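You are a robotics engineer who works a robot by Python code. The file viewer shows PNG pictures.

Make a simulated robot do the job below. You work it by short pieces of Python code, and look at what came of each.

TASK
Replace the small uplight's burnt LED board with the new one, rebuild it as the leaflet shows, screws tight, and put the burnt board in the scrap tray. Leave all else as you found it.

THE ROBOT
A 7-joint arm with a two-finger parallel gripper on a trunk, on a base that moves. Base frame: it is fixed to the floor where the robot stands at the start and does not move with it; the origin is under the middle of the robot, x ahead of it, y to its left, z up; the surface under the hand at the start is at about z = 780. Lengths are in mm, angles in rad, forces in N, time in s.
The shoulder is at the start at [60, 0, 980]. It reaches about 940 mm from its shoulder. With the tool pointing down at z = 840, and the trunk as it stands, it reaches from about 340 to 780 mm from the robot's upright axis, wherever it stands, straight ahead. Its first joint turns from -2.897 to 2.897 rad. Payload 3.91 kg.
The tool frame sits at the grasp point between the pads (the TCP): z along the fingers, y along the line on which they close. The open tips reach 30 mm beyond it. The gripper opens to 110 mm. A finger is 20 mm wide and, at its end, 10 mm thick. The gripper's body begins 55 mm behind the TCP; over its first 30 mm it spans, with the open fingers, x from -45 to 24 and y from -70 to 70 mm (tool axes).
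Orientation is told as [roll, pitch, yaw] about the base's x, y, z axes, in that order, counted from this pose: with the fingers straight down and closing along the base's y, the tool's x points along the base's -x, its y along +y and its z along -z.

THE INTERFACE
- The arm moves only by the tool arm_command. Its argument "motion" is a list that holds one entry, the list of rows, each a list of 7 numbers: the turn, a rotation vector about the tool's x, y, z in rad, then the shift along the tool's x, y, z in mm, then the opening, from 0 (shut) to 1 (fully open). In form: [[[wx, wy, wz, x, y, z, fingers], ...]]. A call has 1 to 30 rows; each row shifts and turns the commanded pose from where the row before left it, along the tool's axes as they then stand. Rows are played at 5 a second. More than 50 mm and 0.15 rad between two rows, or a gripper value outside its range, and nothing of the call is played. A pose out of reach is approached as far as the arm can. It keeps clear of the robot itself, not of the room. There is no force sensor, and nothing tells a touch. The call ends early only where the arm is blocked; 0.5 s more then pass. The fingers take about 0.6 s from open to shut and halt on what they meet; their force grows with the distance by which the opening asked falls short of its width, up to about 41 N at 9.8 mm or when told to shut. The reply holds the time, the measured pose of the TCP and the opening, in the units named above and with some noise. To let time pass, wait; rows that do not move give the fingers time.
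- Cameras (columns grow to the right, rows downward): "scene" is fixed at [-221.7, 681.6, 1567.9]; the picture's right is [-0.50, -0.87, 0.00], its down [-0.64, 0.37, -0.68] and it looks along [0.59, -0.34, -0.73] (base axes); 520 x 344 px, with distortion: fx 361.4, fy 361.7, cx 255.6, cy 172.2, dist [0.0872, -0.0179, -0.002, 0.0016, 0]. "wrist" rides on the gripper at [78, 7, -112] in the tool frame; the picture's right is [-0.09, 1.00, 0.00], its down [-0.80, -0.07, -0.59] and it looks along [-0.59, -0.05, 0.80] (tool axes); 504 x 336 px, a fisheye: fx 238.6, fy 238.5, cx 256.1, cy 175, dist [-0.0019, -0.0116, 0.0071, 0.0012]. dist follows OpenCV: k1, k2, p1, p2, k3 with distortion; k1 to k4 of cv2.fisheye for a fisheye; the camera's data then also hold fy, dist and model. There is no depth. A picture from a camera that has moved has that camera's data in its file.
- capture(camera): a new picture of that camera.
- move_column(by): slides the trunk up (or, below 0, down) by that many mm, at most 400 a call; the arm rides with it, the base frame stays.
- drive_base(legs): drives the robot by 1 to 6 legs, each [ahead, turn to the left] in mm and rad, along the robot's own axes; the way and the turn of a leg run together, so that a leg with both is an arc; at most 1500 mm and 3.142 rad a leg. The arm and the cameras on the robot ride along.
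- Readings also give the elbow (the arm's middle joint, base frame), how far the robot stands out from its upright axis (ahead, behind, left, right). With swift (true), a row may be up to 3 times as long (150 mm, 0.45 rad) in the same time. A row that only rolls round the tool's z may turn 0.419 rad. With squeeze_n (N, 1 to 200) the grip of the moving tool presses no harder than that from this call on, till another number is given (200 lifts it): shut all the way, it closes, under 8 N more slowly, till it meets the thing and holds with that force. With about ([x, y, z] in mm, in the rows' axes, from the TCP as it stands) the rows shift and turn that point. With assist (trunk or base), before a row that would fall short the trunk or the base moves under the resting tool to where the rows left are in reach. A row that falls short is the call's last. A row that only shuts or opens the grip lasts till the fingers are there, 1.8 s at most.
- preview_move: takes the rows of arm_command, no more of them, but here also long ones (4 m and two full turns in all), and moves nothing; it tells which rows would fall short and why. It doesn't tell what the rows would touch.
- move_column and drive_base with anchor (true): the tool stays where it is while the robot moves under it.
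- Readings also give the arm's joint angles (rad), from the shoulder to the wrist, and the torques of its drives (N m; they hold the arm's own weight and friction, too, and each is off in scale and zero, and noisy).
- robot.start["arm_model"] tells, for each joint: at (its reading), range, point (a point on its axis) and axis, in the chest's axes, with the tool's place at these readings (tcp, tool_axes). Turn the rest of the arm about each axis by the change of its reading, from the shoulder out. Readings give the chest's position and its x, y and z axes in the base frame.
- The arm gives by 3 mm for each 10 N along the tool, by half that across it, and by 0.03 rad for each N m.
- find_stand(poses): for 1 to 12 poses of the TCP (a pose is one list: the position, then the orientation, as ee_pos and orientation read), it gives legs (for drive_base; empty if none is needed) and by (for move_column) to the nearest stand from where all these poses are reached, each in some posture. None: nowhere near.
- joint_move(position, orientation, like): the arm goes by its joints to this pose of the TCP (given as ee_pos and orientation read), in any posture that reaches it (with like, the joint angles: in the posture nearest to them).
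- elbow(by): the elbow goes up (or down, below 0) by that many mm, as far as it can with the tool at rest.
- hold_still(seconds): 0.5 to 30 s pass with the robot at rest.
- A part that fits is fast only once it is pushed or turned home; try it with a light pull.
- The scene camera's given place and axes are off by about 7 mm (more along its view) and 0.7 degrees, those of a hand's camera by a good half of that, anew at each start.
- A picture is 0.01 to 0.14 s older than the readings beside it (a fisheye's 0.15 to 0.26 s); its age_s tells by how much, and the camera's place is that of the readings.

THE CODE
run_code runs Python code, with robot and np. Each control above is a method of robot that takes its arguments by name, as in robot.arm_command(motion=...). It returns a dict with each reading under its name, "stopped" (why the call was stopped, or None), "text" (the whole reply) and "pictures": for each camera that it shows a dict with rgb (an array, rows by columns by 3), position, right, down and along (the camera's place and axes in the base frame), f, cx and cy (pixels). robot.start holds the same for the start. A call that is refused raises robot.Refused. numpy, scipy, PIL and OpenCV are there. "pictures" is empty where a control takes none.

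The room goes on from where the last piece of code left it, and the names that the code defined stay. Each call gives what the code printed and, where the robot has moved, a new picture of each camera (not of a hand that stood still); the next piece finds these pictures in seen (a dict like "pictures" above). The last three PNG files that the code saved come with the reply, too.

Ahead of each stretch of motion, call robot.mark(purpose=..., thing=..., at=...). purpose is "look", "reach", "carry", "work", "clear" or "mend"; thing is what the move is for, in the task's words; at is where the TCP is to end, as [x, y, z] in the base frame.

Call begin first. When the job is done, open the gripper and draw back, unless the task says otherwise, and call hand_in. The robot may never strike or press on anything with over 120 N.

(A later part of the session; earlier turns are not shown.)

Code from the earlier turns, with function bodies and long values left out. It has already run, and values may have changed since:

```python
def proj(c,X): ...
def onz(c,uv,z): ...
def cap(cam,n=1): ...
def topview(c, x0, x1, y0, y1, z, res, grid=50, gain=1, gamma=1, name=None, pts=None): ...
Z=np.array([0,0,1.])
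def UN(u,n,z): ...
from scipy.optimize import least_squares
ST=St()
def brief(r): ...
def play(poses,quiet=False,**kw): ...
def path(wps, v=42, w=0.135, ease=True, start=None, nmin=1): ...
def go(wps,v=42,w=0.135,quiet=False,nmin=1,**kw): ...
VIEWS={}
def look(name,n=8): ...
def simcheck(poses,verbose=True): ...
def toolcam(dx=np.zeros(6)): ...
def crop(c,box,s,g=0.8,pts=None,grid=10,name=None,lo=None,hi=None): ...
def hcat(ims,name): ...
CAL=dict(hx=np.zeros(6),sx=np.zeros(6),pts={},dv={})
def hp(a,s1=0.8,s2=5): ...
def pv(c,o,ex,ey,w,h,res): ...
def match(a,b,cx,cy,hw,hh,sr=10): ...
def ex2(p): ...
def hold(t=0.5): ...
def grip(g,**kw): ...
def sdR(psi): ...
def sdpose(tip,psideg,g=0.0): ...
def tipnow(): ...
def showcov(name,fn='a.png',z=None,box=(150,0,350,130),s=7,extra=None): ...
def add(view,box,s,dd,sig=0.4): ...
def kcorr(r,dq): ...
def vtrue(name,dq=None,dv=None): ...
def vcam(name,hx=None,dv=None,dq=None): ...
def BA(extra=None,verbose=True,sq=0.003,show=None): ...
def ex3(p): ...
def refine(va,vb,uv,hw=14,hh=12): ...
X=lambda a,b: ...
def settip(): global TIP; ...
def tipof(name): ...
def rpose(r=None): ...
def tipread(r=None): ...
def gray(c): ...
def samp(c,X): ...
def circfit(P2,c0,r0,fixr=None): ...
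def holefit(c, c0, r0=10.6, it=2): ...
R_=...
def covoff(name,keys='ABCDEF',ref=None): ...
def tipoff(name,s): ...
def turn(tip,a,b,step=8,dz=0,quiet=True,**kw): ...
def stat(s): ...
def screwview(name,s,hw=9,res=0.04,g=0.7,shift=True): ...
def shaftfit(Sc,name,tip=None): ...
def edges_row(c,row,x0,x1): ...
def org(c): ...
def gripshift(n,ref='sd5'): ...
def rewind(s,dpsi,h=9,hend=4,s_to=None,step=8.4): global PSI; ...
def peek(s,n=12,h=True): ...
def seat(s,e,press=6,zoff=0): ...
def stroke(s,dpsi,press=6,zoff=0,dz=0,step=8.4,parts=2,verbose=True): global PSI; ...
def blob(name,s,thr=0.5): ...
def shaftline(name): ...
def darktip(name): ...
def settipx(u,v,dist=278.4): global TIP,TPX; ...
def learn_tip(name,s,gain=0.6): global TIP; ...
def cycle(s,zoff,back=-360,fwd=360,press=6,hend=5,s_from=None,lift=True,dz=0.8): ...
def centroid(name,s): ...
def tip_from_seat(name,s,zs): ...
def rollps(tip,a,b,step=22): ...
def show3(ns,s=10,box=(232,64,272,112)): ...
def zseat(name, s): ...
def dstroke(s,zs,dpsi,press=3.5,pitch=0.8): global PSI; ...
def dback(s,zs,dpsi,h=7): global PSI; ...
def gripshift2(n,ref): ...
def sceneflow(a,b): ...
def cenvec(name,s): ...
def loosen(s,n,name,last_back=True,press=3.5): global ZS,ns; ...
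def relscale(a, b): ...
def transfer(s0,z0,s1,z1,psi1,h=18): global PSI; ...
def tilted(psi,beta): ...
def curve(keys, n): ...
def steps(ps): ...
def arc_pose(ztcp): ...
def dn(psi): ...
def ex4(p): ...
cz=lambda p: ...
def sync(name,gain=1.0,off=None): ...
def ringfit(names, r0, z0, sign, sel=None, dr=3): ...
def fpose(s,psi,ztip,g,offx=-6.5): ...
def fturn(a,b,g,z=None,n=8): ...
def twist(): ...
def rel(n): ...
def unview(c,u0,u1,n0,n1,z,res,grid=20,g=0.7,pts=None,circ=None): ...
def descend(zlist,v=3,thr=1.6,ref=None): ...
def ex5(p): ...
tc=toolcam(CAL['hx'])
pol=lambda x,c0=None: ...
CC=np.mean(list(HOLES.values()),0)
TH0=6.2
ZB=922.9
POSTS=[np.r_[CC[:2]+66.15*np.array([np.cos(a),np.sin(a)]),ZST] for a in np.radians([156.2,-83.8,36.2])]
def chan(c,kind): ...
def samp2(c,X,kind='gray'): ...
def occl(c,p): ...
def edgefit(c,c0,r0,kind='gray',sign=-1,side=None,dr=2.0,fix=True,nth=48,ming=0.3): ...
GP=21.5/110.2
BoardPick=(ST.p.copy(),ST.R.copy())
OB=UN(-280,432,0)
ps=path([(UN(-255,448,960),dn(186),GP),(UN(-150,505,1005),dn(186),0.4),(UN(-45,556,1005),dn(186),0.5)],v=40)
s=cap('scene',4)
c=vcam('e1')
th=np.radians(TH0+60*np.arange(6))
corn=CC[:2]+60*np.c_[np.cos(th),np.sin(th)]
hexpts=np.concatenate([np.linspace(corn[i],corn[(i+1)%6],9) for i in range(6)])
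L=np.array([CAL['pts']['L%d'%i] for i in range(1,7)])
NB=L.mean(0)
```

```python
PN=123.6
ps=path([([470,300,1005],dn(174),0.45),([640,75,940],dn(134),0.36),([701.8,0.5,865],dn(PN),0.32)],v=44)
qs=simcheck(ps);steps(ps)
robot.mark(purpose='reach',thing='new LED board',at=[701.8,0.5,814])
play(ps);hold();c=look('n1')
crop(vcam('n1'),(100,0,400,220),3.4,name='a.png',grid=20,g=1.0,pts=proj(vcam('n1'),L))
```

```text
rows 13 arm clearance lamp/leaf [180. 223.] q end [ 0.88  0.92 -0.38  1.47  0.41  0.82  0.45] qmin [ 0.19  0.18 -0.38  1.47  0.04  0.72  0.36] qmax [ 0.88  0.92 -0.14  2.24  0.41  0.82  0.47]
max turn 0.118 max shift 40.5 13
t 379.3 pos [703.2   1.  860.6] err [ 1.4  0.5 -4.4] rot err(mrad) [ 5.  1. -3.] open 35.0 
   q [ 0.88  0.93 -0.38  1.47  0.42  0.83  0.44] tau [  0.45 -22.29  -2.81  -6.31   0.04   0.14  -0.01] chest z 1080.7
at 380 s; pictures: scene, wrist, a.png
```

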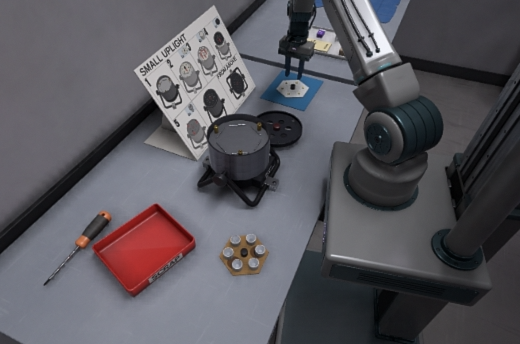

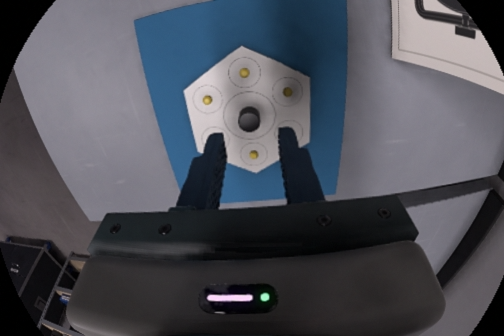

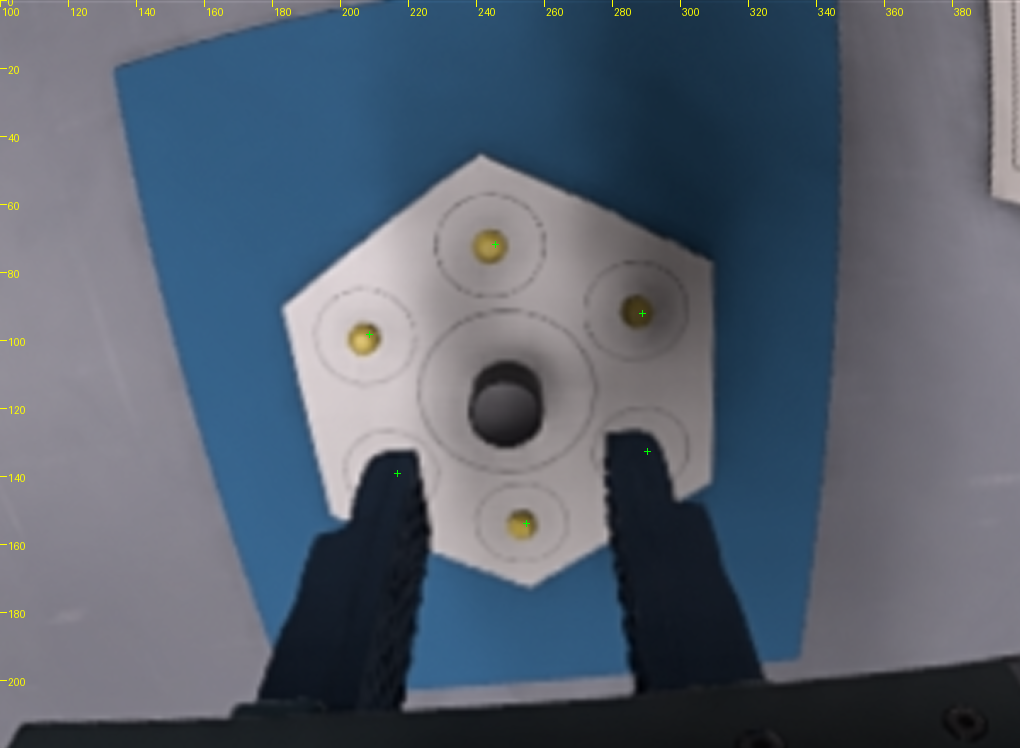

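```python
c=vcam('n1');o=np.array([100,0]);sc=3.4
cor=np.array([(481,154),(713,261),(711,483),(531,589),(331,515),(282,309)])/sc+o
led={0:(490,246),1:(637,312),3:(521,524),5:(364,339)}
P=onz(c,cor,781.7);print(P)
def bmodel(x,r,dz,ks):
    a=np.radians(x[3]-60*np.array(ks));return np.c_[x[0]+r*np.cos(a),x[1]+r*np.sin(a),np.full(len(a),x[2]+dz)]
def f(x):
    e1=proj(c,bmodel(x,x[4],0,range(6)))-cor
    e2=proj(c,bmodel(x,38,1.5,list(led)))-(np.array(list(led.values()))/sc+o)
    return np.r_[e1.ravel(),e2.ravel()]
s=least_squares(f,[702,0,781.7,123.6,60]);print(s.x,np.round(s.fun,2))
print(vtrue('n1')[0],ST.p,VIEWS['n1']['ee'])
print(onz(c,np.array([507,414])/sc+o,s.x[2]+13.1))
R_=vtrue('n1')[1];print(np.degrees(np.arctan2(R_[1,0],R_[0,0])),R_[:,2])
```

```text
[[667.2   49.95 781.7 ]
 [727.14  54.28 781.7 ]
 [761.17   3.1  781.7 ]
 [735.01 -51.19 781.7 ]
 [673.86 -55.03 781.7 ]
 [640.31  -5.26 781.7 ]]
[700.38   0.12 783.63 123.88  60.11] [-0.47 -0.05  0.08  0.53  0.37 -0.29 -0.3  -0.31  0.09  0.11  0.05 -0.66 -0.04  0.22 -0.12  0.    0.39  0.36 -0.01  0.04]
Traceback (most recent call last):
  File "code93", line 12, in <module>
    print(vtrue('n1')[0],ST.p,VIEWS['n1']['ee'])
                              ~~~~~~~~~~~^^^^^^
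KeyError: 'ee'
at 380 s; pictures: none, as the robot has not moved
```

```python
print(vtrue('n1')[0],ST.p,ST.r['ee_pos'])
R_=vtrue('n1')[1];print(np.degrees(np.arctan2(R_[1,0],R_[0,0])),R_[:,2])
print(onz(c,np.array([507,414])/sc+o,s.x[2]+13.1))
sync('n1');NBx=s.x.copy();PN=123.9
go([([700.4,0.1,828],dn(PN),0.27)],v=30);hold();look('n2')
c=vcam('n2');print(vtrue('n2')[0])
crop(c,(130,10,370,210),4.2,name='a.png',grid=20,g=1.0,pts=proj(c,np.r_[bmodel(NBx,60,0,range(6)),bmodel(NBx,38,1.5,range(6)),bmodel(NBx,0,13.1,[0])]))
```

```text
[702.38   0.72 861.08] [701.8   0.5 865. ] [703.1, 1.0, 860.7]
123.39606995477816 [-0.    0.01 -1.  ]
[700.51   0.16 796.73]
t 380.5 pos [700.6  -1.4 829.1] err [ 0.2 -1.5  1.1] rot err(mrad) [7. 1. 1.] open 30.0 
   q [ 0.9   0.98 -0.35  1.47  0.43  0.77  0.42] tau [  0.53 -23.38  -2.56  -5.69   0.07   0.01   0.02] chest z 1080.7 
[700.24  -1.34 829.46]
at 381 s; pictures: scene, wrist, a.png
```

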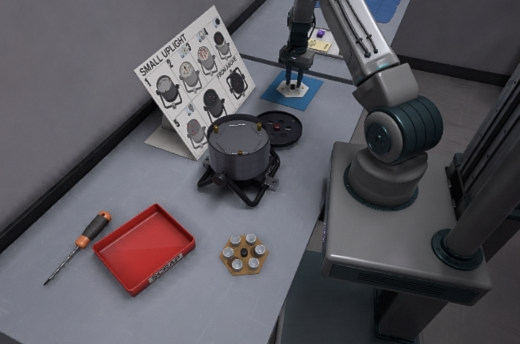

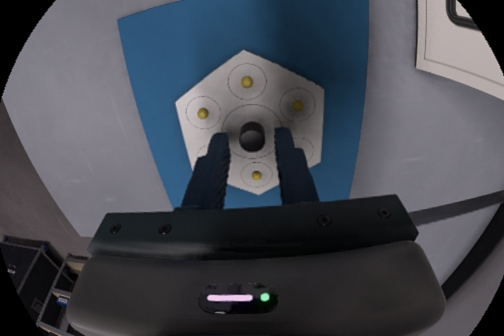

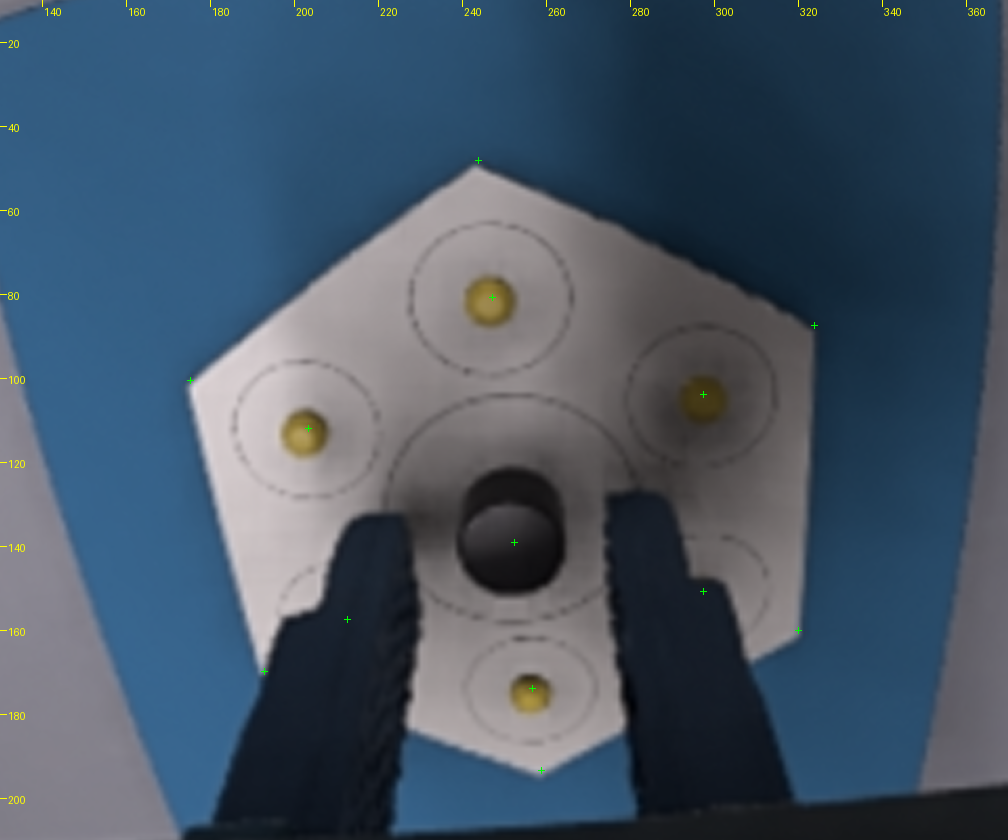

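```python
def hexfit(c,x0,R=60.0,sign=-1,kind='gray',dr=2.5,fixz=False,mask=None,verbose=True):
    x=np.array(x0[:4],float)
    for it in range(3):
        pts=[];ks=[];rr=np.arange(-dr,dr,0.05)
        for k in range(6):
            a=np.radians(x[3]+30+60*k);n=np.array([np.cos(a),np.sin(a),0]);t=np.array([-n[1],n[0],0])
            for s_ in np.linspace(-25,25,15):
                b=x[:3]+n*R*np.sqrt(3)/2+t*s_
                I=samp2(c,(b+n*rr[:,None])[None],kind)[0]
                if np.isnan(I).any(): continue
                G=np.gradient(I)*sign;j=G.argmax()
                if j<3 or j>len(rr)-4 or G[j]<0.25: continue
                pts.append(proj(c,b+n*rr[j])[0]);ks.append(k)
        pts=np.array(pts);ks=np.array(ks)
        def f(y):
            P=onz(c,pts,y[2]);a=np.radians(y[3]+30+60*ks);return np.r_[(P[:,0]-y[0])*np.cos(a)+(P[:,1]-y[1])*np.sin(a)-R*np.sqrt(3)/2,(y[2]-x0[2])*(10 if fixz else 0)]
        s=least_squares(f,x,loss='soft_l1',f_scale=0.2);x=s.x
    if verbose: print('hex',x,'n',np.bincount(ks,minlength=6),'rms',np.sqrt(np.mean(s.fun**2)).round(2))
    return x
for n in ['n1','n2']:
    x=hexfit(vcam(n),NBx)
o=np.array([130,10]);sc=4.2;c=vcam('n2')
cor=np.array([(475,165),(815,330),(801,634),(540,777),(262,675),(187,385)])/sc+o
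led={0:(490,301),1:(703,399),3:(531,694),5:(305,433)}
s=least_squares(f,[702,0,781.7,123.6,60]);print(s.x,np.round(s.fun,2))
print(onz(c,np.array([511,549])/sc+o,s.x[2]+13.1))
```

```text
hex [700.23   0.05 783.64 124.02] n [15 14  7  6 15 15] rms 0.15
hex [700.21  -0.32 784.99 124.08] n [15 11  6  4 15 15] rms 0.15
[700.27  -0.27 785.01 123.92  59.99] [ 0.26 -0.4  -0.11 -0.21 -0.47  0.37  0.06 -0.38  0.08  0.37  0.03  0.13  0.02 -0.   -0.01 -0.05  0.09  0.05  0.    0.14]
[700.2   -0.61 798.11]
at 381 s; pictures: none, as the robot has not moved
```

```python
sync('n2')
go([([700.25,-0.3,785.0+32.6],dn(124.0),0.27)],v=12)
grip(0.0,squeeze_n=200);hold();look('n3');brief(ST.r)
c=vcam('n3');x=hexfit(c,[700.25,-0.3,785,124]);print(vtrue('n3')[0])
crop(c,(130,10,370,210),4.2,name='a.png',grid=20,g=1.0,pts=proj(c,np.r_[bmodel(x,60,0,range(6)),bmodel(x,38,1.5,range(6)),bmodel(x,0,13.1,[0])]))
```

```text
t 381.7 pos [699.    0.8 816.9] err [-1.25  1.1  -0.7 ] rot err(mrad) [-2.  3. -1.] open 30.0 
   q [ 0.89  1.   -0.35  1.47  0.43  0.76  0.42] tau [  0.35 -22.23  -2.54  -6.17   0.09   0.08   0.04] chest z 1080.7 
t 382.2 pos [699.4   0.8 816.4] err [-0.85  1.1  -1.2 ] rot err(mrad) [-2.  3. -1.] open 16.3 
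   q [ 0.89  1.   -0.35  1.47  0.43  0.76  0.42] tau [  0.09 -23.76  -2.85  -6.07   0.04   0.1    0.  ] chest z 1080.7 
t 382.7 pos [699.5   0.7 816.5] err [-0.75  1.   -1.1 ] rot err(mrad) [-2.  3. -1.] open 16.3 
   q [ 0.89  1.   -0.35  1.47  0.43  0.75  0.42] tau [  0.06 -23.46  -2.75  -6.04   0.03   0.11   0.01] chest z 1080.7 
hex [699.92  -1.11 784.41 124.  ] n [15 15  1  3 15 15] rms 0.19
[699.65  -0.59 817.08]
at 383 s; pictures: scene, wrist, a.png
```

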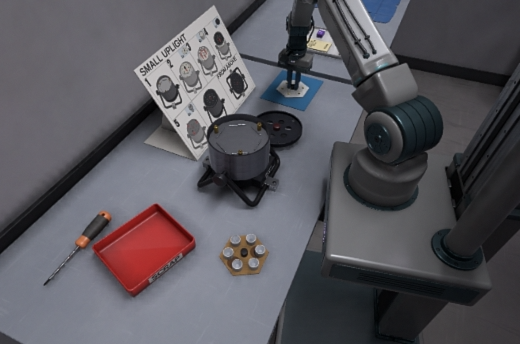

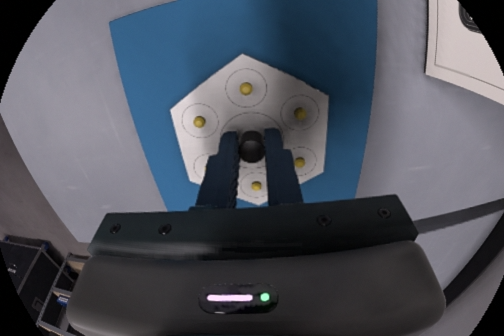

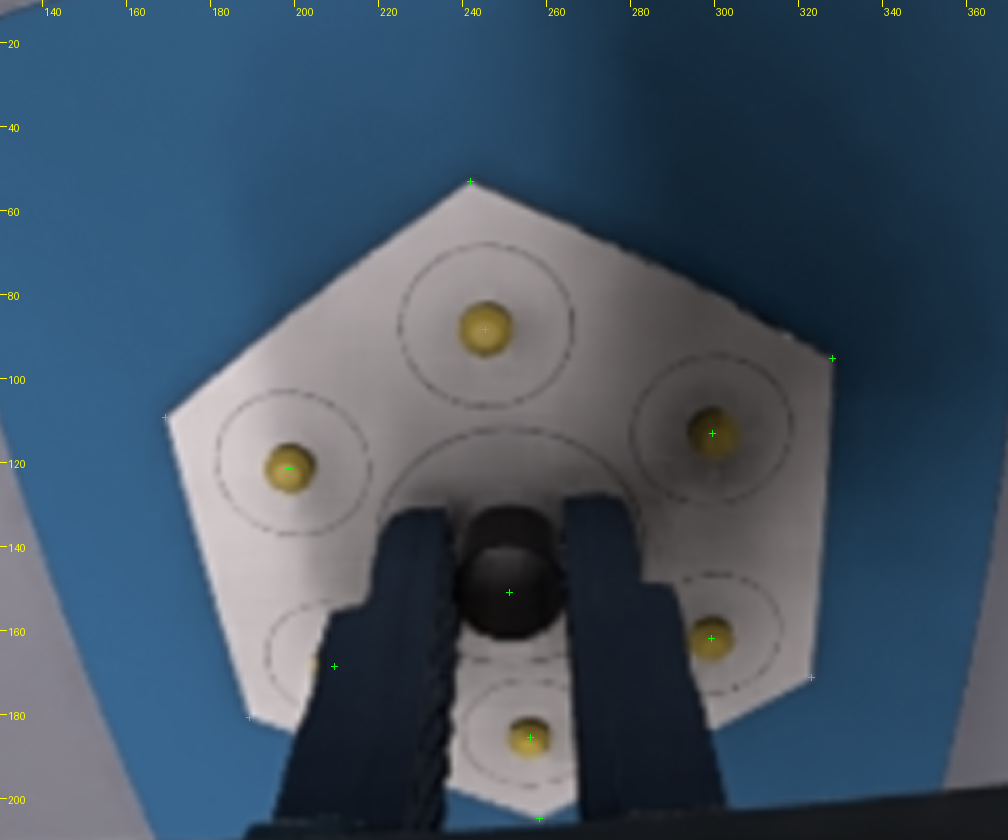

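```python
p,R=vtrue('n3');BT=R.T@(x[:3]-p);byaw=x[3]-np.degrees(np.arctan2(R[1,0],R[0,0]));print('board in tool',BT,byaw)
p0=ST.p.copy()
ps=path([(p0+[0,0,35],None,0),([660,50,945],dn(134),0),([540,215,1015],dn(160),0),([440,342,1012],dn(182),0),([420.7,366.5,985],dn(186.2-byaw),0)],v=40)
qs=simcheck(ps);steps(ps)
robot.mark(purpose='carry',thing='new LED board',at=[420.7,366.5,955.5])
play(ps);hold();look('n4')
c=vcam('n4');p,R=vtrue('n4');print(p)
x=hexfit(c,np.r_[p+R@BT,186.2]);print(R.T@(x[:3]-p),x[3]-np.degrees(np.arctan2(R[1,0],R[0,0]))%360)
crop(c,(110,0,390,220),3.6,name='a.png',grid=20,g=1.0,pts=proj(c,np.r_[bmodel(x,60,0,range(6)),np.array(POSTS)]))
```

```text
board in tool [-0.59  0.09 32.67] 0.039703879675400344
rows 16 arm clearance lamp/leaf [160. 212.] q end [ 0.12  0.22 -0.11  2.27  0.04  0.66  0.49] qmin [ 0.12  0.17 -0.39  1.48  0.04  0.66  0.33] qmax [ 0.89  0.96 -0.11  2.27  0.43  0.85  0.49]
max turn 0.094 max shift 38.2 16
t 386.3 pos [419.2 368.8 985.4] err [-1.5  2.3  0.4] rot err(mrad) [-10.  -1.   1.] open 16.3 
   q [ 0.1   0.22 -0.12  2.26  0.03  0.67  0.51] tau [  0.55 -11.99  -0.2   -5.71   0.09  -0.01  -0.03] chest z 1080.7 
[419.14 368.74 985.92]
hex [420.25 368.62 953.31 186.04] n [15 15  1  2 14 15] rms 0.2
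[-1.07  0.02 32.61] -0.010335622879637185
at 387 s; pictures: scene, wrist, a.png
```

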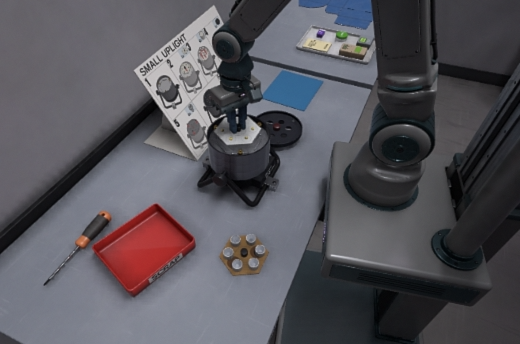

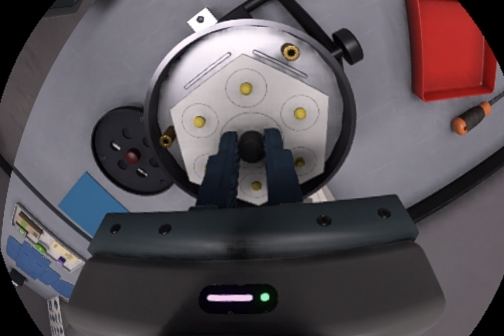

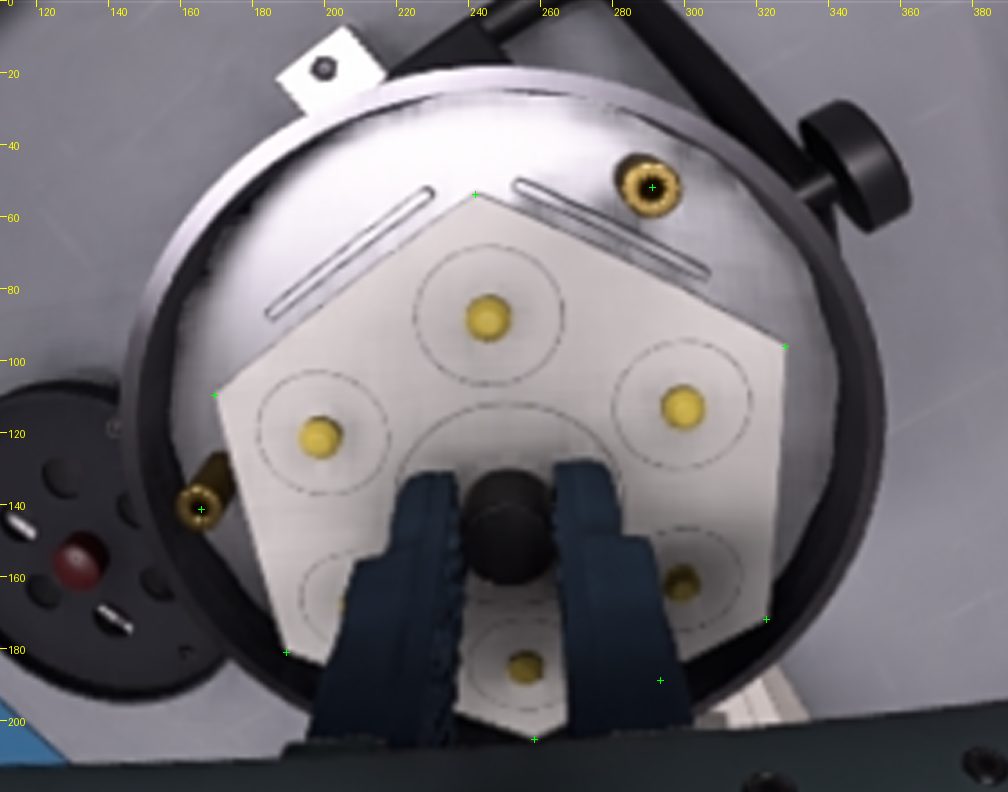

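```python
def postoff(name,verbose=True):
    c=vcam(name);L=[]
    for P in POSTS:
        uv=proj(c,P)
        if occl(c,uv)[0]: continue
        r=edgefit(c,P,2.5,'gray',1,dr=1.4,fix=False,nth=24)
        if r is not None and r[3]<0.3 and abs(r[2]-2.5)<0.7:
            L.append(r[:2]-np.array(P)[:2])
        if verbose: print('post',r)
    return np.mean(L,0) if L else np.zeros(2)
off=postoff('n4');print(off)
BT=np.array([-0.85,0.05,32.65])
sync('n4',off=off)
def bpose(z,xy=None,yaw=186.2): 
    R=dn(yaw);return (np.r_[CC[:2] if xy is None else xy,z]-R@BT,R,0)
go([bpose(ZB+18),bpose(ZB+7)],v=14);hold();look('n5')
c=vcam('n5');p,R=vtrue('n5');off=postoff('n5');print(p,off)
x=hexfit(c,np.r_[p+R@BT,186.2]);print('board-seat',x[:2]-off-CC[:2],x[2]-ZB,x[3])
crop(c,(110,0,390,220),3.6,name='a.png',grid=20,g=1.0,pts=proj(c,np.r_[bmodel(np.r_[CC[:2]+off,ZB,186.2],60,0,range(6)),np.array(POSTS)]))
```

```text
post [360.32 393.07   2.34   0.09  24.  ]
post [426.34 300.21   2.7    0.22  24.  ]
[-0.68 -0.32]
t 387.8 pos [420.1 366.2 962.3] err [ 0.24 -0.16 -0.25] rot err(mrad) [-2.  5. -0.] open 16.3 
   q [ 0.12  0.27 -0.11  2.29  0.05  0.6   0.48] tau [ -0.37 -12.53  -0.47  -5.6    0.01   0.12   0.03] chest z 1080.7 
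post [360.84 393.21   2.32   0.09  24.  ]
post [427.22 300.81   2.68   0.19  24.  ]
[419.78 365.32 963.05] [0.02 0.04]
hex [420.62 365.43 929.82 186.02] n [15 15  1  2 15 15] rms 0.31
board-seat [-0.1  -1.12] 6.915596714336743 186.02144782622057
at 388 s; pictures: scene, wrist, a.png
```

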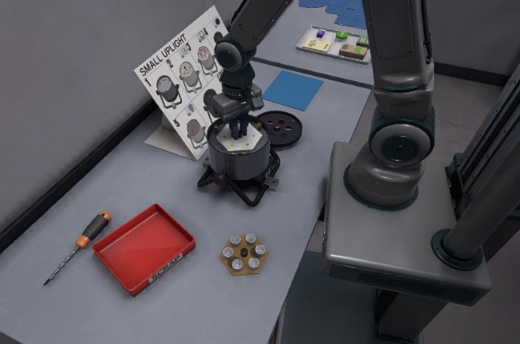

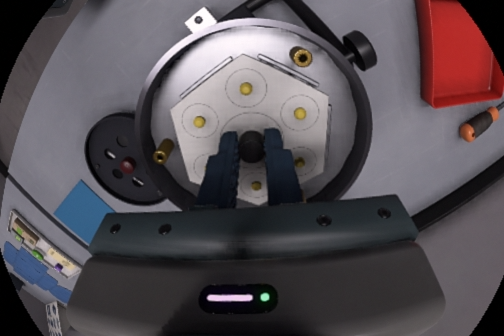

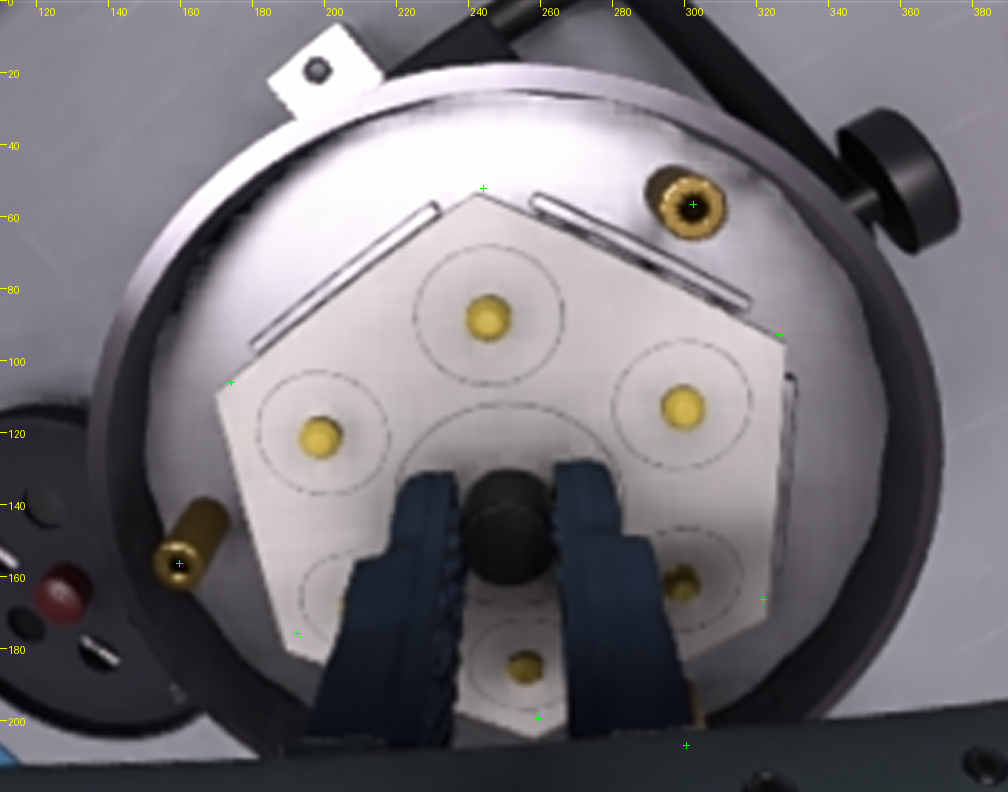

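```python
sync('n5',off=off)
go([bpose(ZB+4.2,yaw=186.3)],v=4);hold();look('n6')
def bcheck(n):
    global x,off
    c=vcam(n);p,R=vtrue(n);off=postoff(n,False);print(p,off)
    x=hexfit(c,np.r_[p+R@BT,186.2]);print('board-seat',x[:2]-off-CC[:2],x[2]-ZB,x[3],'tool-based',(p+R@BT)[:2]-off-CC[:2],(p+R@BT)[2]-ZB)
    return crop(c,(110,0,390,220),3.6,name='a.png',grid=20,g=1.0,pts=proj(c,np.r_[bmodel(np.r_[CC[:2]+off,ZB,186.2],60,0,range(6)),np.array(POSTS)]))
bcheck('n6')
```

```text
t 388.9 pos [420.1 366.1 958.4] err [ 0.24 -0.26 -1.35] rot err(mrad) [6. 1. 6.] open 16.3 
   q [ 0.13  0.27 -0.11  2.29  0.06  0.58  0.46] tau [  0.37 -11.31  -0.07  -5.57   0.14  -0.06   0.03] chest z 1080.7 
[419.52 366.03 958.32] [-0.24 -0.18]
hex [420.52 366.53 924.99 186.36] n [15 15  1  2 15 15] rms 0.39
board-seat [0.05 0.21] 2.085877285304491 186.35604765337936 tool-based [-0.12  0.05] 2.766147829511624
at 389 s; pictures: scene, wrist, a.png
```

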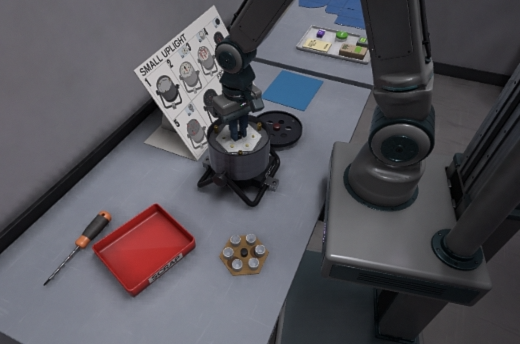

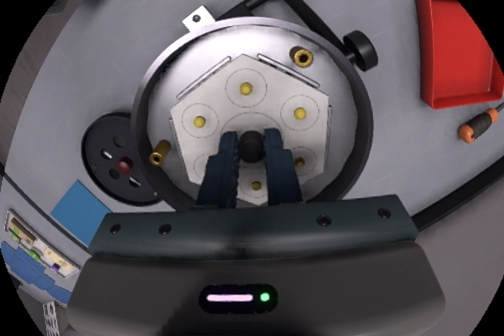

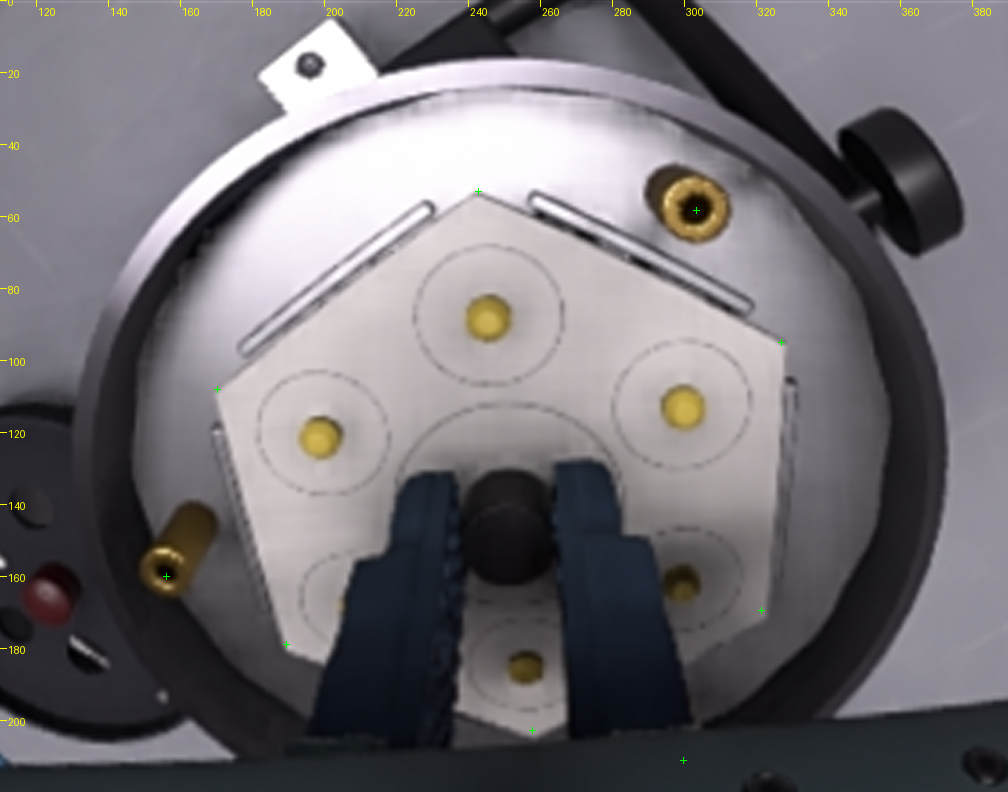

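```python
robot.mark(purpose='work',thing='new LED board',at=[420,366.5,955.5])
z0=ST.p[2]
descend([z0-3,z0-5.5],v=3,thr=2.5)
hold();look('n7');brief(ST.r);bcheck('n7')
```

```text
z cmd 956.8 got 957.2 give 1.6 dtau [-0.42  0.23 -0.06] rot [6. 1. 6.]
z cmd 954.2 got 956.4 give 3.3 dtau [0.99 1.16 0.04] rot [2. 0. 7.]
t 390.8 pos [420.4 366.5 956.3] err [0.54 0.14 2.05] rot err(mrad) [2. 0. 7.] open 16.3 
   q [ 0.12  0.28 -0.11  2.29  0.06  0.57  0.47] tau [ -0.22 -11.21   0.24  -3.96   0.22   0.26   0.01] chest z 1080.7 
[419.92 366.88 955.66] [0.09 0.33]
hex [420.86 366.91 922.79 186.55] n [15 15  1  2 15 15] rms 0.17
board-seat [0.07 0.08] -0.11417313819424635 186.55276814224734 tool-based [-0.04  0.25] 0.10772895411207628
at 391 s; pictures: scene, wrist, a.png
```

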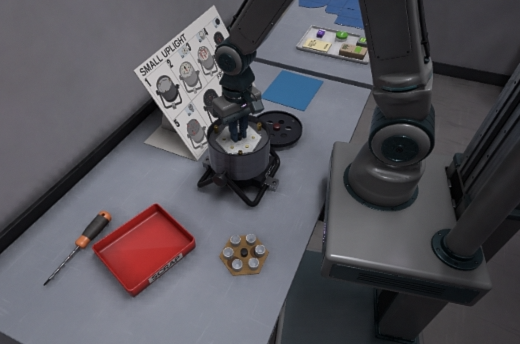

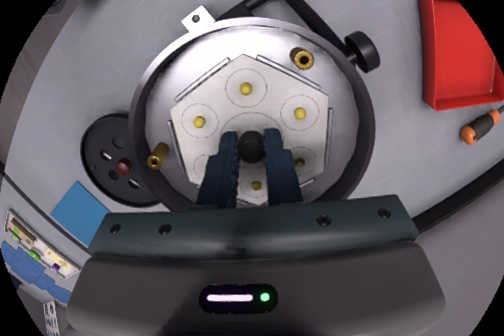

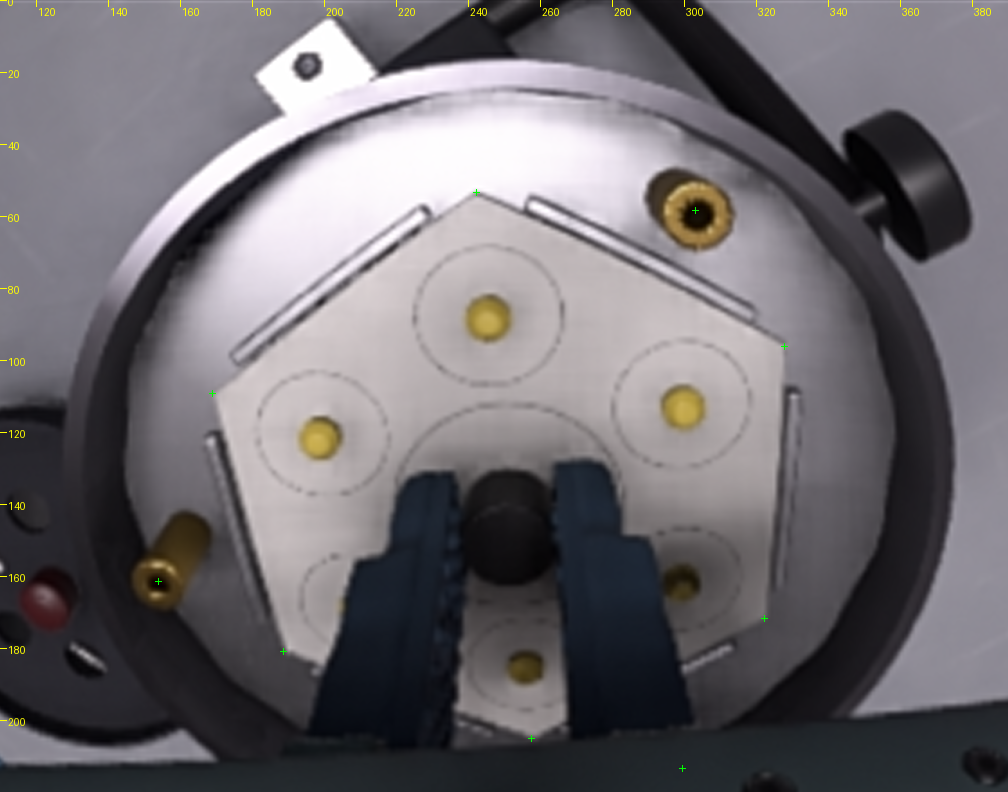

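```python
NBseat=np.r_[x[:2]-off,ZB,x[3]];print(NBseat)
OBx=np.array([190.2,477.8,780.7,6.2])
def lpos(b,az,z): 
    a=np.radians(az+((b[3]-az+30)%60-30));return np.array([b[0]+38*np.cos(a),b[1]+38*np.sin(a),z])
GL=31/110.2
p0=ST.p.copy();t=lpos(OBx,306.2,0)
ps0=[(p0+[0,0,1.5],ST.R,0.27)]
ps=path([(p0+[0,0,30],None,0.27),([340,402,992],dn(196),GL),([240,440,935],dn(211),GL),(np.r_[t[:2],846],dn(216.2),GL)],v=42,start=ps0[0])
qs=simcheck(ps);steps(ps);print(np.round(qs,2))
c=vcam('o1');crop(c,(130,10,370,210),4.2,name='a.png',grid=20,g=1.0)
```

```text
[420.77 366.58 922.9  186.55]
rows 10 arm clearance lamp/leaf [142. 293.] q end [-0.39  0.52  0.05  2.48 -0.17  0.14  0.83] qmin [-0.39  0.12 -0.12  2.28 -0.17  0.14  0.49] qmax [0.11 0.52 0.11 2.48 0.05 0.66 0.83]
max turn 0.085 max shift 37.7 10
[[ 0.11  0.24 -0.12  2.28  0.05  0.63  0.49]
 [ 0.07  0.18 -0.09  2.3   0.03  0.66  0.5 ]
 [ 0.01  0.15 -0.05  2.34  0.01  0.65  0.55]
 [-0.06  0.12 -0.01  2.38  0.    0.64  0.6 ]
 [-0.12  0.13  0.04  2.41 -0.01  0.6   0.65]
 [-0.19  0.18  0.09  2.44 -0.03  0.53  0.7 ]
 [-0.25  0.25  0.11  2.46 -0.07  0.43  0.73]
 [-0.31  0.35  0.1   2.48 -0.11  0.32  0.79]
 [-0.37  0.46  0.07  2.48 -0.16  0.2   0.83]
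 [-0.39  0.52  0.05  2.48 -0.17  0.14  0.83]]
at 391 s; pictures: a.png
```

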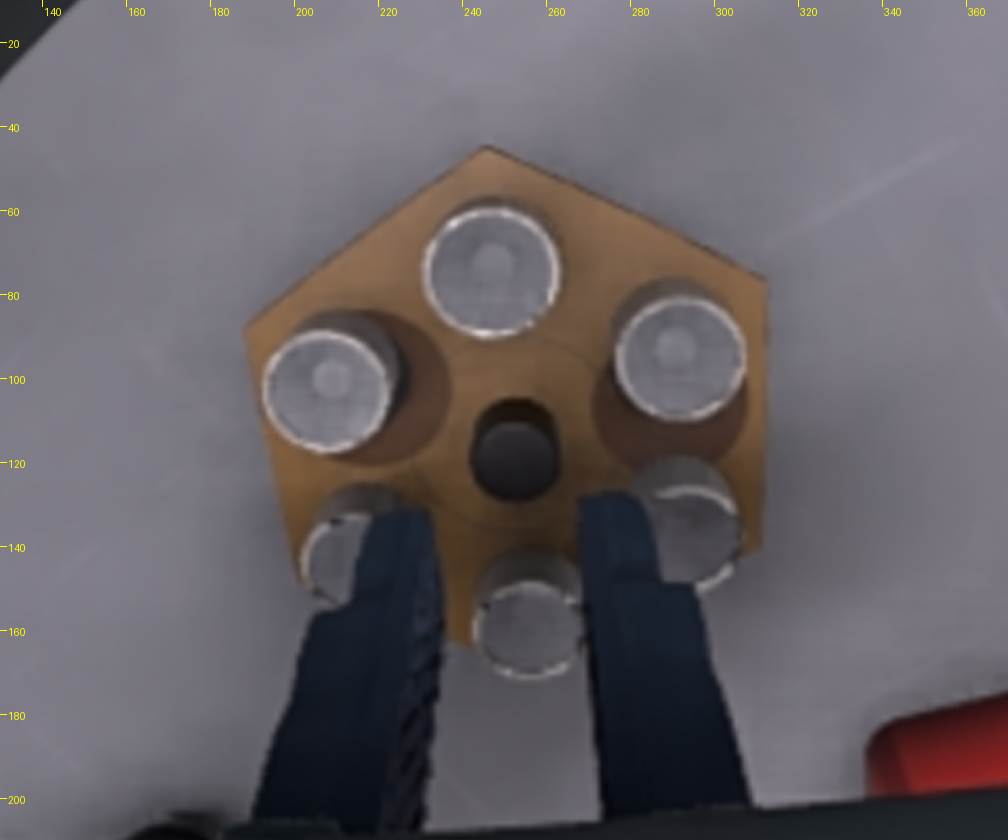

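```python
robot.mark(purpose='clear',thing='new LED board',at=list(p0+[0,0,30]))
play(ps0,quiet=True)
robot.mark(purpose='reach',thing='lens 1',at=[t[0],t[1],814])
play(ps);hold();look('l1')
c=vcam('l1');x=hexfit(c,np.r_[OBx[:3],186.2],sign=0 if False else -1,kind='gray')
crop(c,(110,0,390,220),3.6,name='a.png',grid=20,g=1.0,pts=proj(c,np.r_[bmodel(OBx,60,0,range(6)),bmodel(OBx,38,15.4,range(6))]))
```

```text
t 393.9 pos [211.6 446.9 843.1] err [-1.04 -0.24 -2.9 ] rot err(mrad) [-1. -3.  0.] open 31.0 
   q [-0.41  0.52  0.04  2.48 -0.15  0.14  0.82] tau [  0.27 -13.99   0.03  -2.02   0.14   0.03   0.01] chest z 1080.7 
hex [189.55 478.87 781.17 186.41] n [15 13  3  2  6  4] rms 0.41
at 394 s; pictures: scene, wrist, a.png
```

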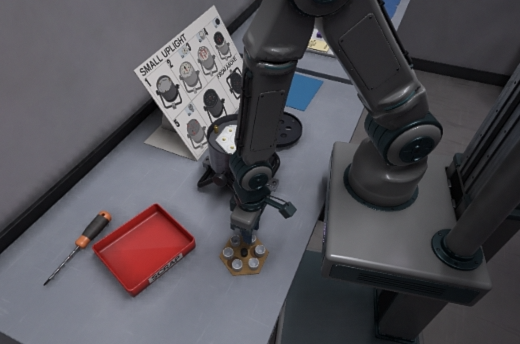

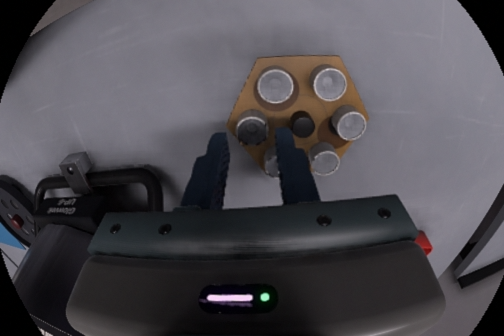

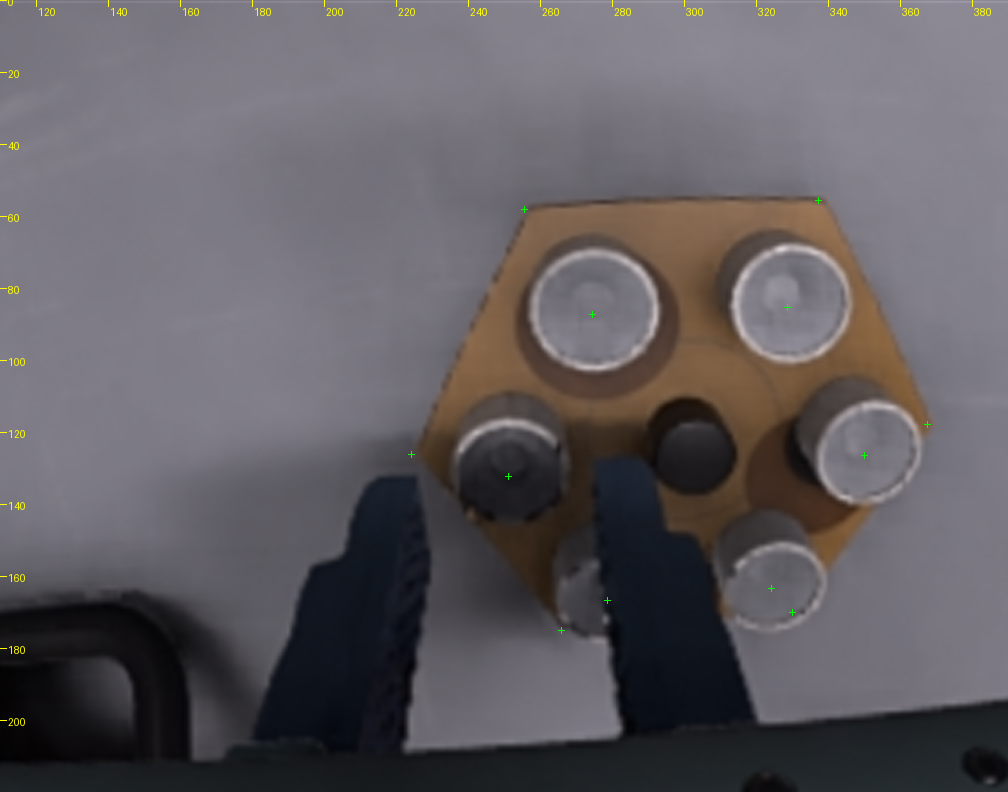

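```python
def obfit(n,x0=None,verbose=True):
    c=vcam(n);x=hexfit(c,OBx if x0 is None else x0,kind='brass',sign=-1,dr=3,verbose=verbose)
    return x
x=obfit('l1');x2=obfit('o1')
for n,xx in (('l1',x),('o1',x2)):
    c=vcam(n)
    for az in 6.2+60*np.arange(6):
        P=lpos(xx,az,xx[2]+15.4);r=edgefit(c,P,12.2,'gray',-1,dr=1.5,fix=False)
        if r is not None: print(n,az,P,r[:2]-P[:2],r[2:])
print(vtrue('l1')[0],ST.p)
```

```text
hex [189.12 478.03 781.04   6.02] n [ 0  8 15 15 15 13] rms 0.31
hex [190.06 478.21 780.28   5.97] n [ 1 15 15 15 15  2] rms 0.22
l1 66.2 [204.56 512.75 796.44] [0.45 0.44] [12.46  0.1  29.  ]
l1 126.2 [166.77 508.76 796.44] [0.07 0.24] [12.33  0.08 48.  ]
l1 186.2 [151.33 474.04 796.44] [-0.02 -0.04] [12.2   0.06 48.  ]
l1 246.2 [173.68 443.31 796.44] [ 0.22 -0.48] [12.23  0.07 48.  ]
l1 306.2 [211.47 447.3  796.44] [ 0.26 -0.47] [12.14  0.18 39.  ]
o1 6.2 [227.86 482.16 795.68] [ 0.68 -0.42] [12.39  0.13 32.  ]
o1 66.2 [205.54 512.92 795.68] [-1.01 -0.56] [11.1   0.18 20.  ]
o1 126.2 [167.74 508.97 795.68] [ 0.19 -0.51] [12.29  0.09 48.  ]
o1 186.2 [152.27 474.26 795.68] [ 0.14 -0.87] [12.12  0.09 48.  ]
o1 246.2 [174.59 443.51 795.68] [ 0.46 -1.1 ] [12.27  0.1  48.  ]
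o1 306.2 [212.38 447.46 795.68] [ 0.62 -0.83] [12.3   0.08 12.  ]
[211.52 446.69 843.73] [212.64 447.14 846.  ]
at 394 s; pictures: none, as the robot has not moved
```

```python
sync('l1');OBx=np.array([189.2,478.0,781.0,6.0])
go([([211.7,446.9,781.0+33.6],dn(216.2),GL)],v=22)
grip(0.0,squeeze_n=20);hold();look('l2');brief(ST.r);print(vtrue('l2')[0])
obfit('l2')
robot.mark(purpose='carry',thing='lens 1',at=[436,401,956.5])
p0=ST.p.copy();go([(p0+[0,0,22],None,0)],v=14);hold();look('l3');obfit('l3')
hcat([crop(vcam(n),(190,60,390,220),3,grid=20,g=0.8) for n in ('l2','l3')]).save('a.png')
```

```text
t 395.2 pos [212.5 447.3 816.3] err [0.8 0.4 1.7] rot err(mrad) [-1. -5. -3.] open 31.0 
   q [-0.43  0.62  0.01  2.47 -0.15  0.05  0.82] tau [  0.45 -14.66  -0.06  -1.41  -0.06   0.02  -0.02] chest z 1080.7 
t 396.2 pos [210.1 447.4 816.6] err [-1.6  0.5  2. ] rot err(mrad) [ 2. -4.  5.] open 23.1 
   q [-0.44  0.62  0.01  2.47 -0.15  0.05  0.82] tau [ -0.18 -13.82   0.01  -1.3   -0.02   0.    -0.02] chest z 1080.7 
t 396.7 pos [210.1 447.2 816.6] err [-1.6  0.3  2. ] rot err(mrad) [-0. -5.  5.] open 23.1 
   q [-0.44  0.62  0.01  2.47 -0.15  0.05  0.82] tau [ -0.06 -14.17  -0.19  -1.28   0.04   0.07   0.  ] chest z 1080.7 
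[210.51 446.67 816.64]
hex [188.61 477.86 781.76   5.69] n [ 0  6 15 15 12  9] rms 0.18
t 397.7 pos [212.1 445.5 838.1] err [ 0.4 -1.4  1.5] rot err(mrad) [ 0. -4.  7.] open 23.1 
   q [-0.42  0.54  0.03  2.48 -0.15  0.12  0.81] tau [  0.18 -12.88   0.17  -1.91   0.03   0.01  -0.01] chest z 1080.7 
hex [189.27 477.72 781.37   5.87] n [ 0  7 15 15 15  4] rms 0.27
Traceback (most recent call last):
  File "code104", line 7, in <module>
    hcat([crop(vcam(n),(190,60,390,220),3,grid=20,g=0.8) for n in ('l2','l3')]).save('a.png')
    ~~~~^^^^^^^^^^^^^^^^^^^^^^^^^^^^^^^^^^^^^^^^^^^^^^^^^^^^^^^^^^^^^^^^^^^^^^^
TypeError: hcat() missing 1 required positional argument: 'name'
at 398 s; pictures: scene, wrist
```

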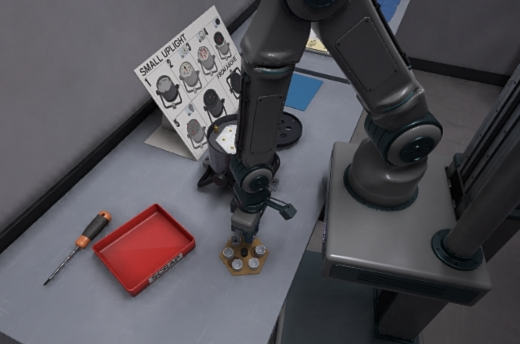

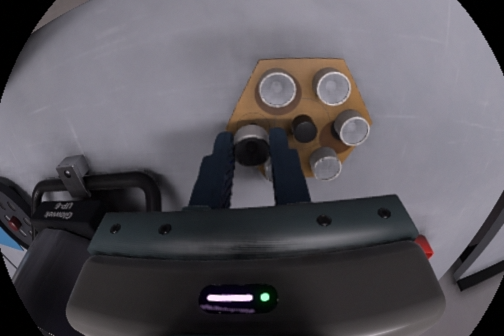

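```python
hcat([crop(vcam(n),(215,105,290,185),7,grid=10,g=0.6) for n in ('l2','l3')],'a.png')
```

```text
at 398 s; pictures: a.png
```

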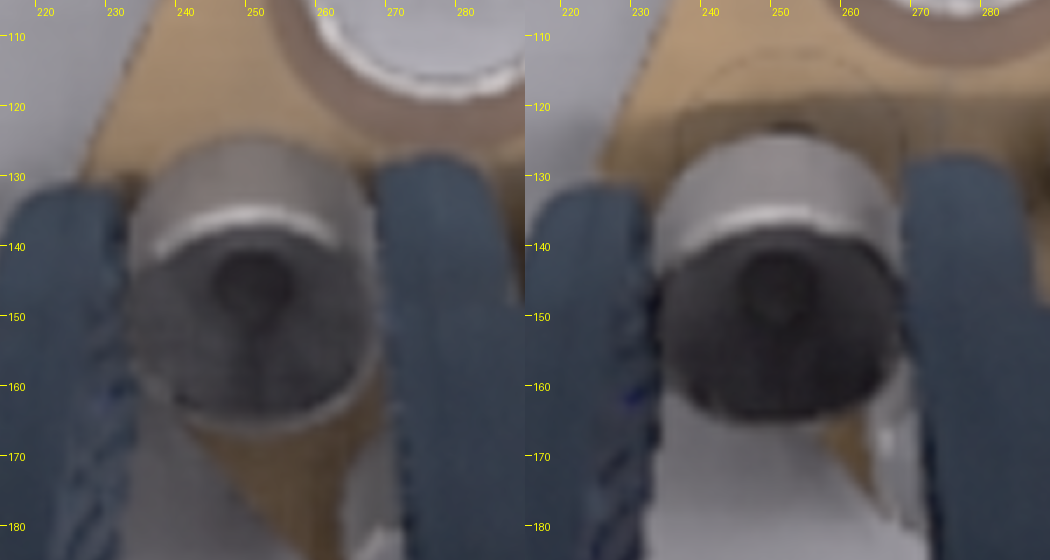

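```python
def lensoutline(x0,y0,zb,r=12.1,h=15.4):
    th=np.linspace(0,2*np.pi,24,endpoint=False)
    top=np.c_[x0+r*np.cos(th),y0+r*np.sin(th),np.full(24,zb-h)]
    th=np.linspace(-1.3,1.3,9);bot=np.c_[x0+r*np.cos(th),y0+r*np.sin(th),np.full(9,zb)]
    return proj(tc,np.r_[top,bot])
print(tc['position'],toolcam(CAL['hx'])['position'])
hcat([crop(vcam(n),(215,105,290,185),7,grid=10,g=0.6,pts=lensoutline(-0.36,0,34.9)) for n in ('l2','l3')],'a.png')
for n in ('l2','l3'):
    a=chan(VIEWS[n],'gray');print(np.round(a[119:172,249:253].mean(1)).astype(int))
```

```text
[  76.81    8.66 -111.42] [  76.81    8.66 -111.42]
[131 131 131 131 127 119 112 118 119 120 121 121 121 122 123 140 173 168 123  81  76  73  51  39  40  41  42  42  43  45  46  47  46  45  47  49  49
  48  47  49  48  49  50  49  49  56  67  76  76  71  68  68  68]
[111  91  84  79  69  92 135 139 140 141 141 139 138 138 139 153 181 170 120  72  67  64  44  31  34  35  35  34  36  37  39  38  34  32  32  33  33
  33  34  34  34  34  35  37  38  34  50  76  88  93  96  98  99]
at 398 s; pictures: a.png
```

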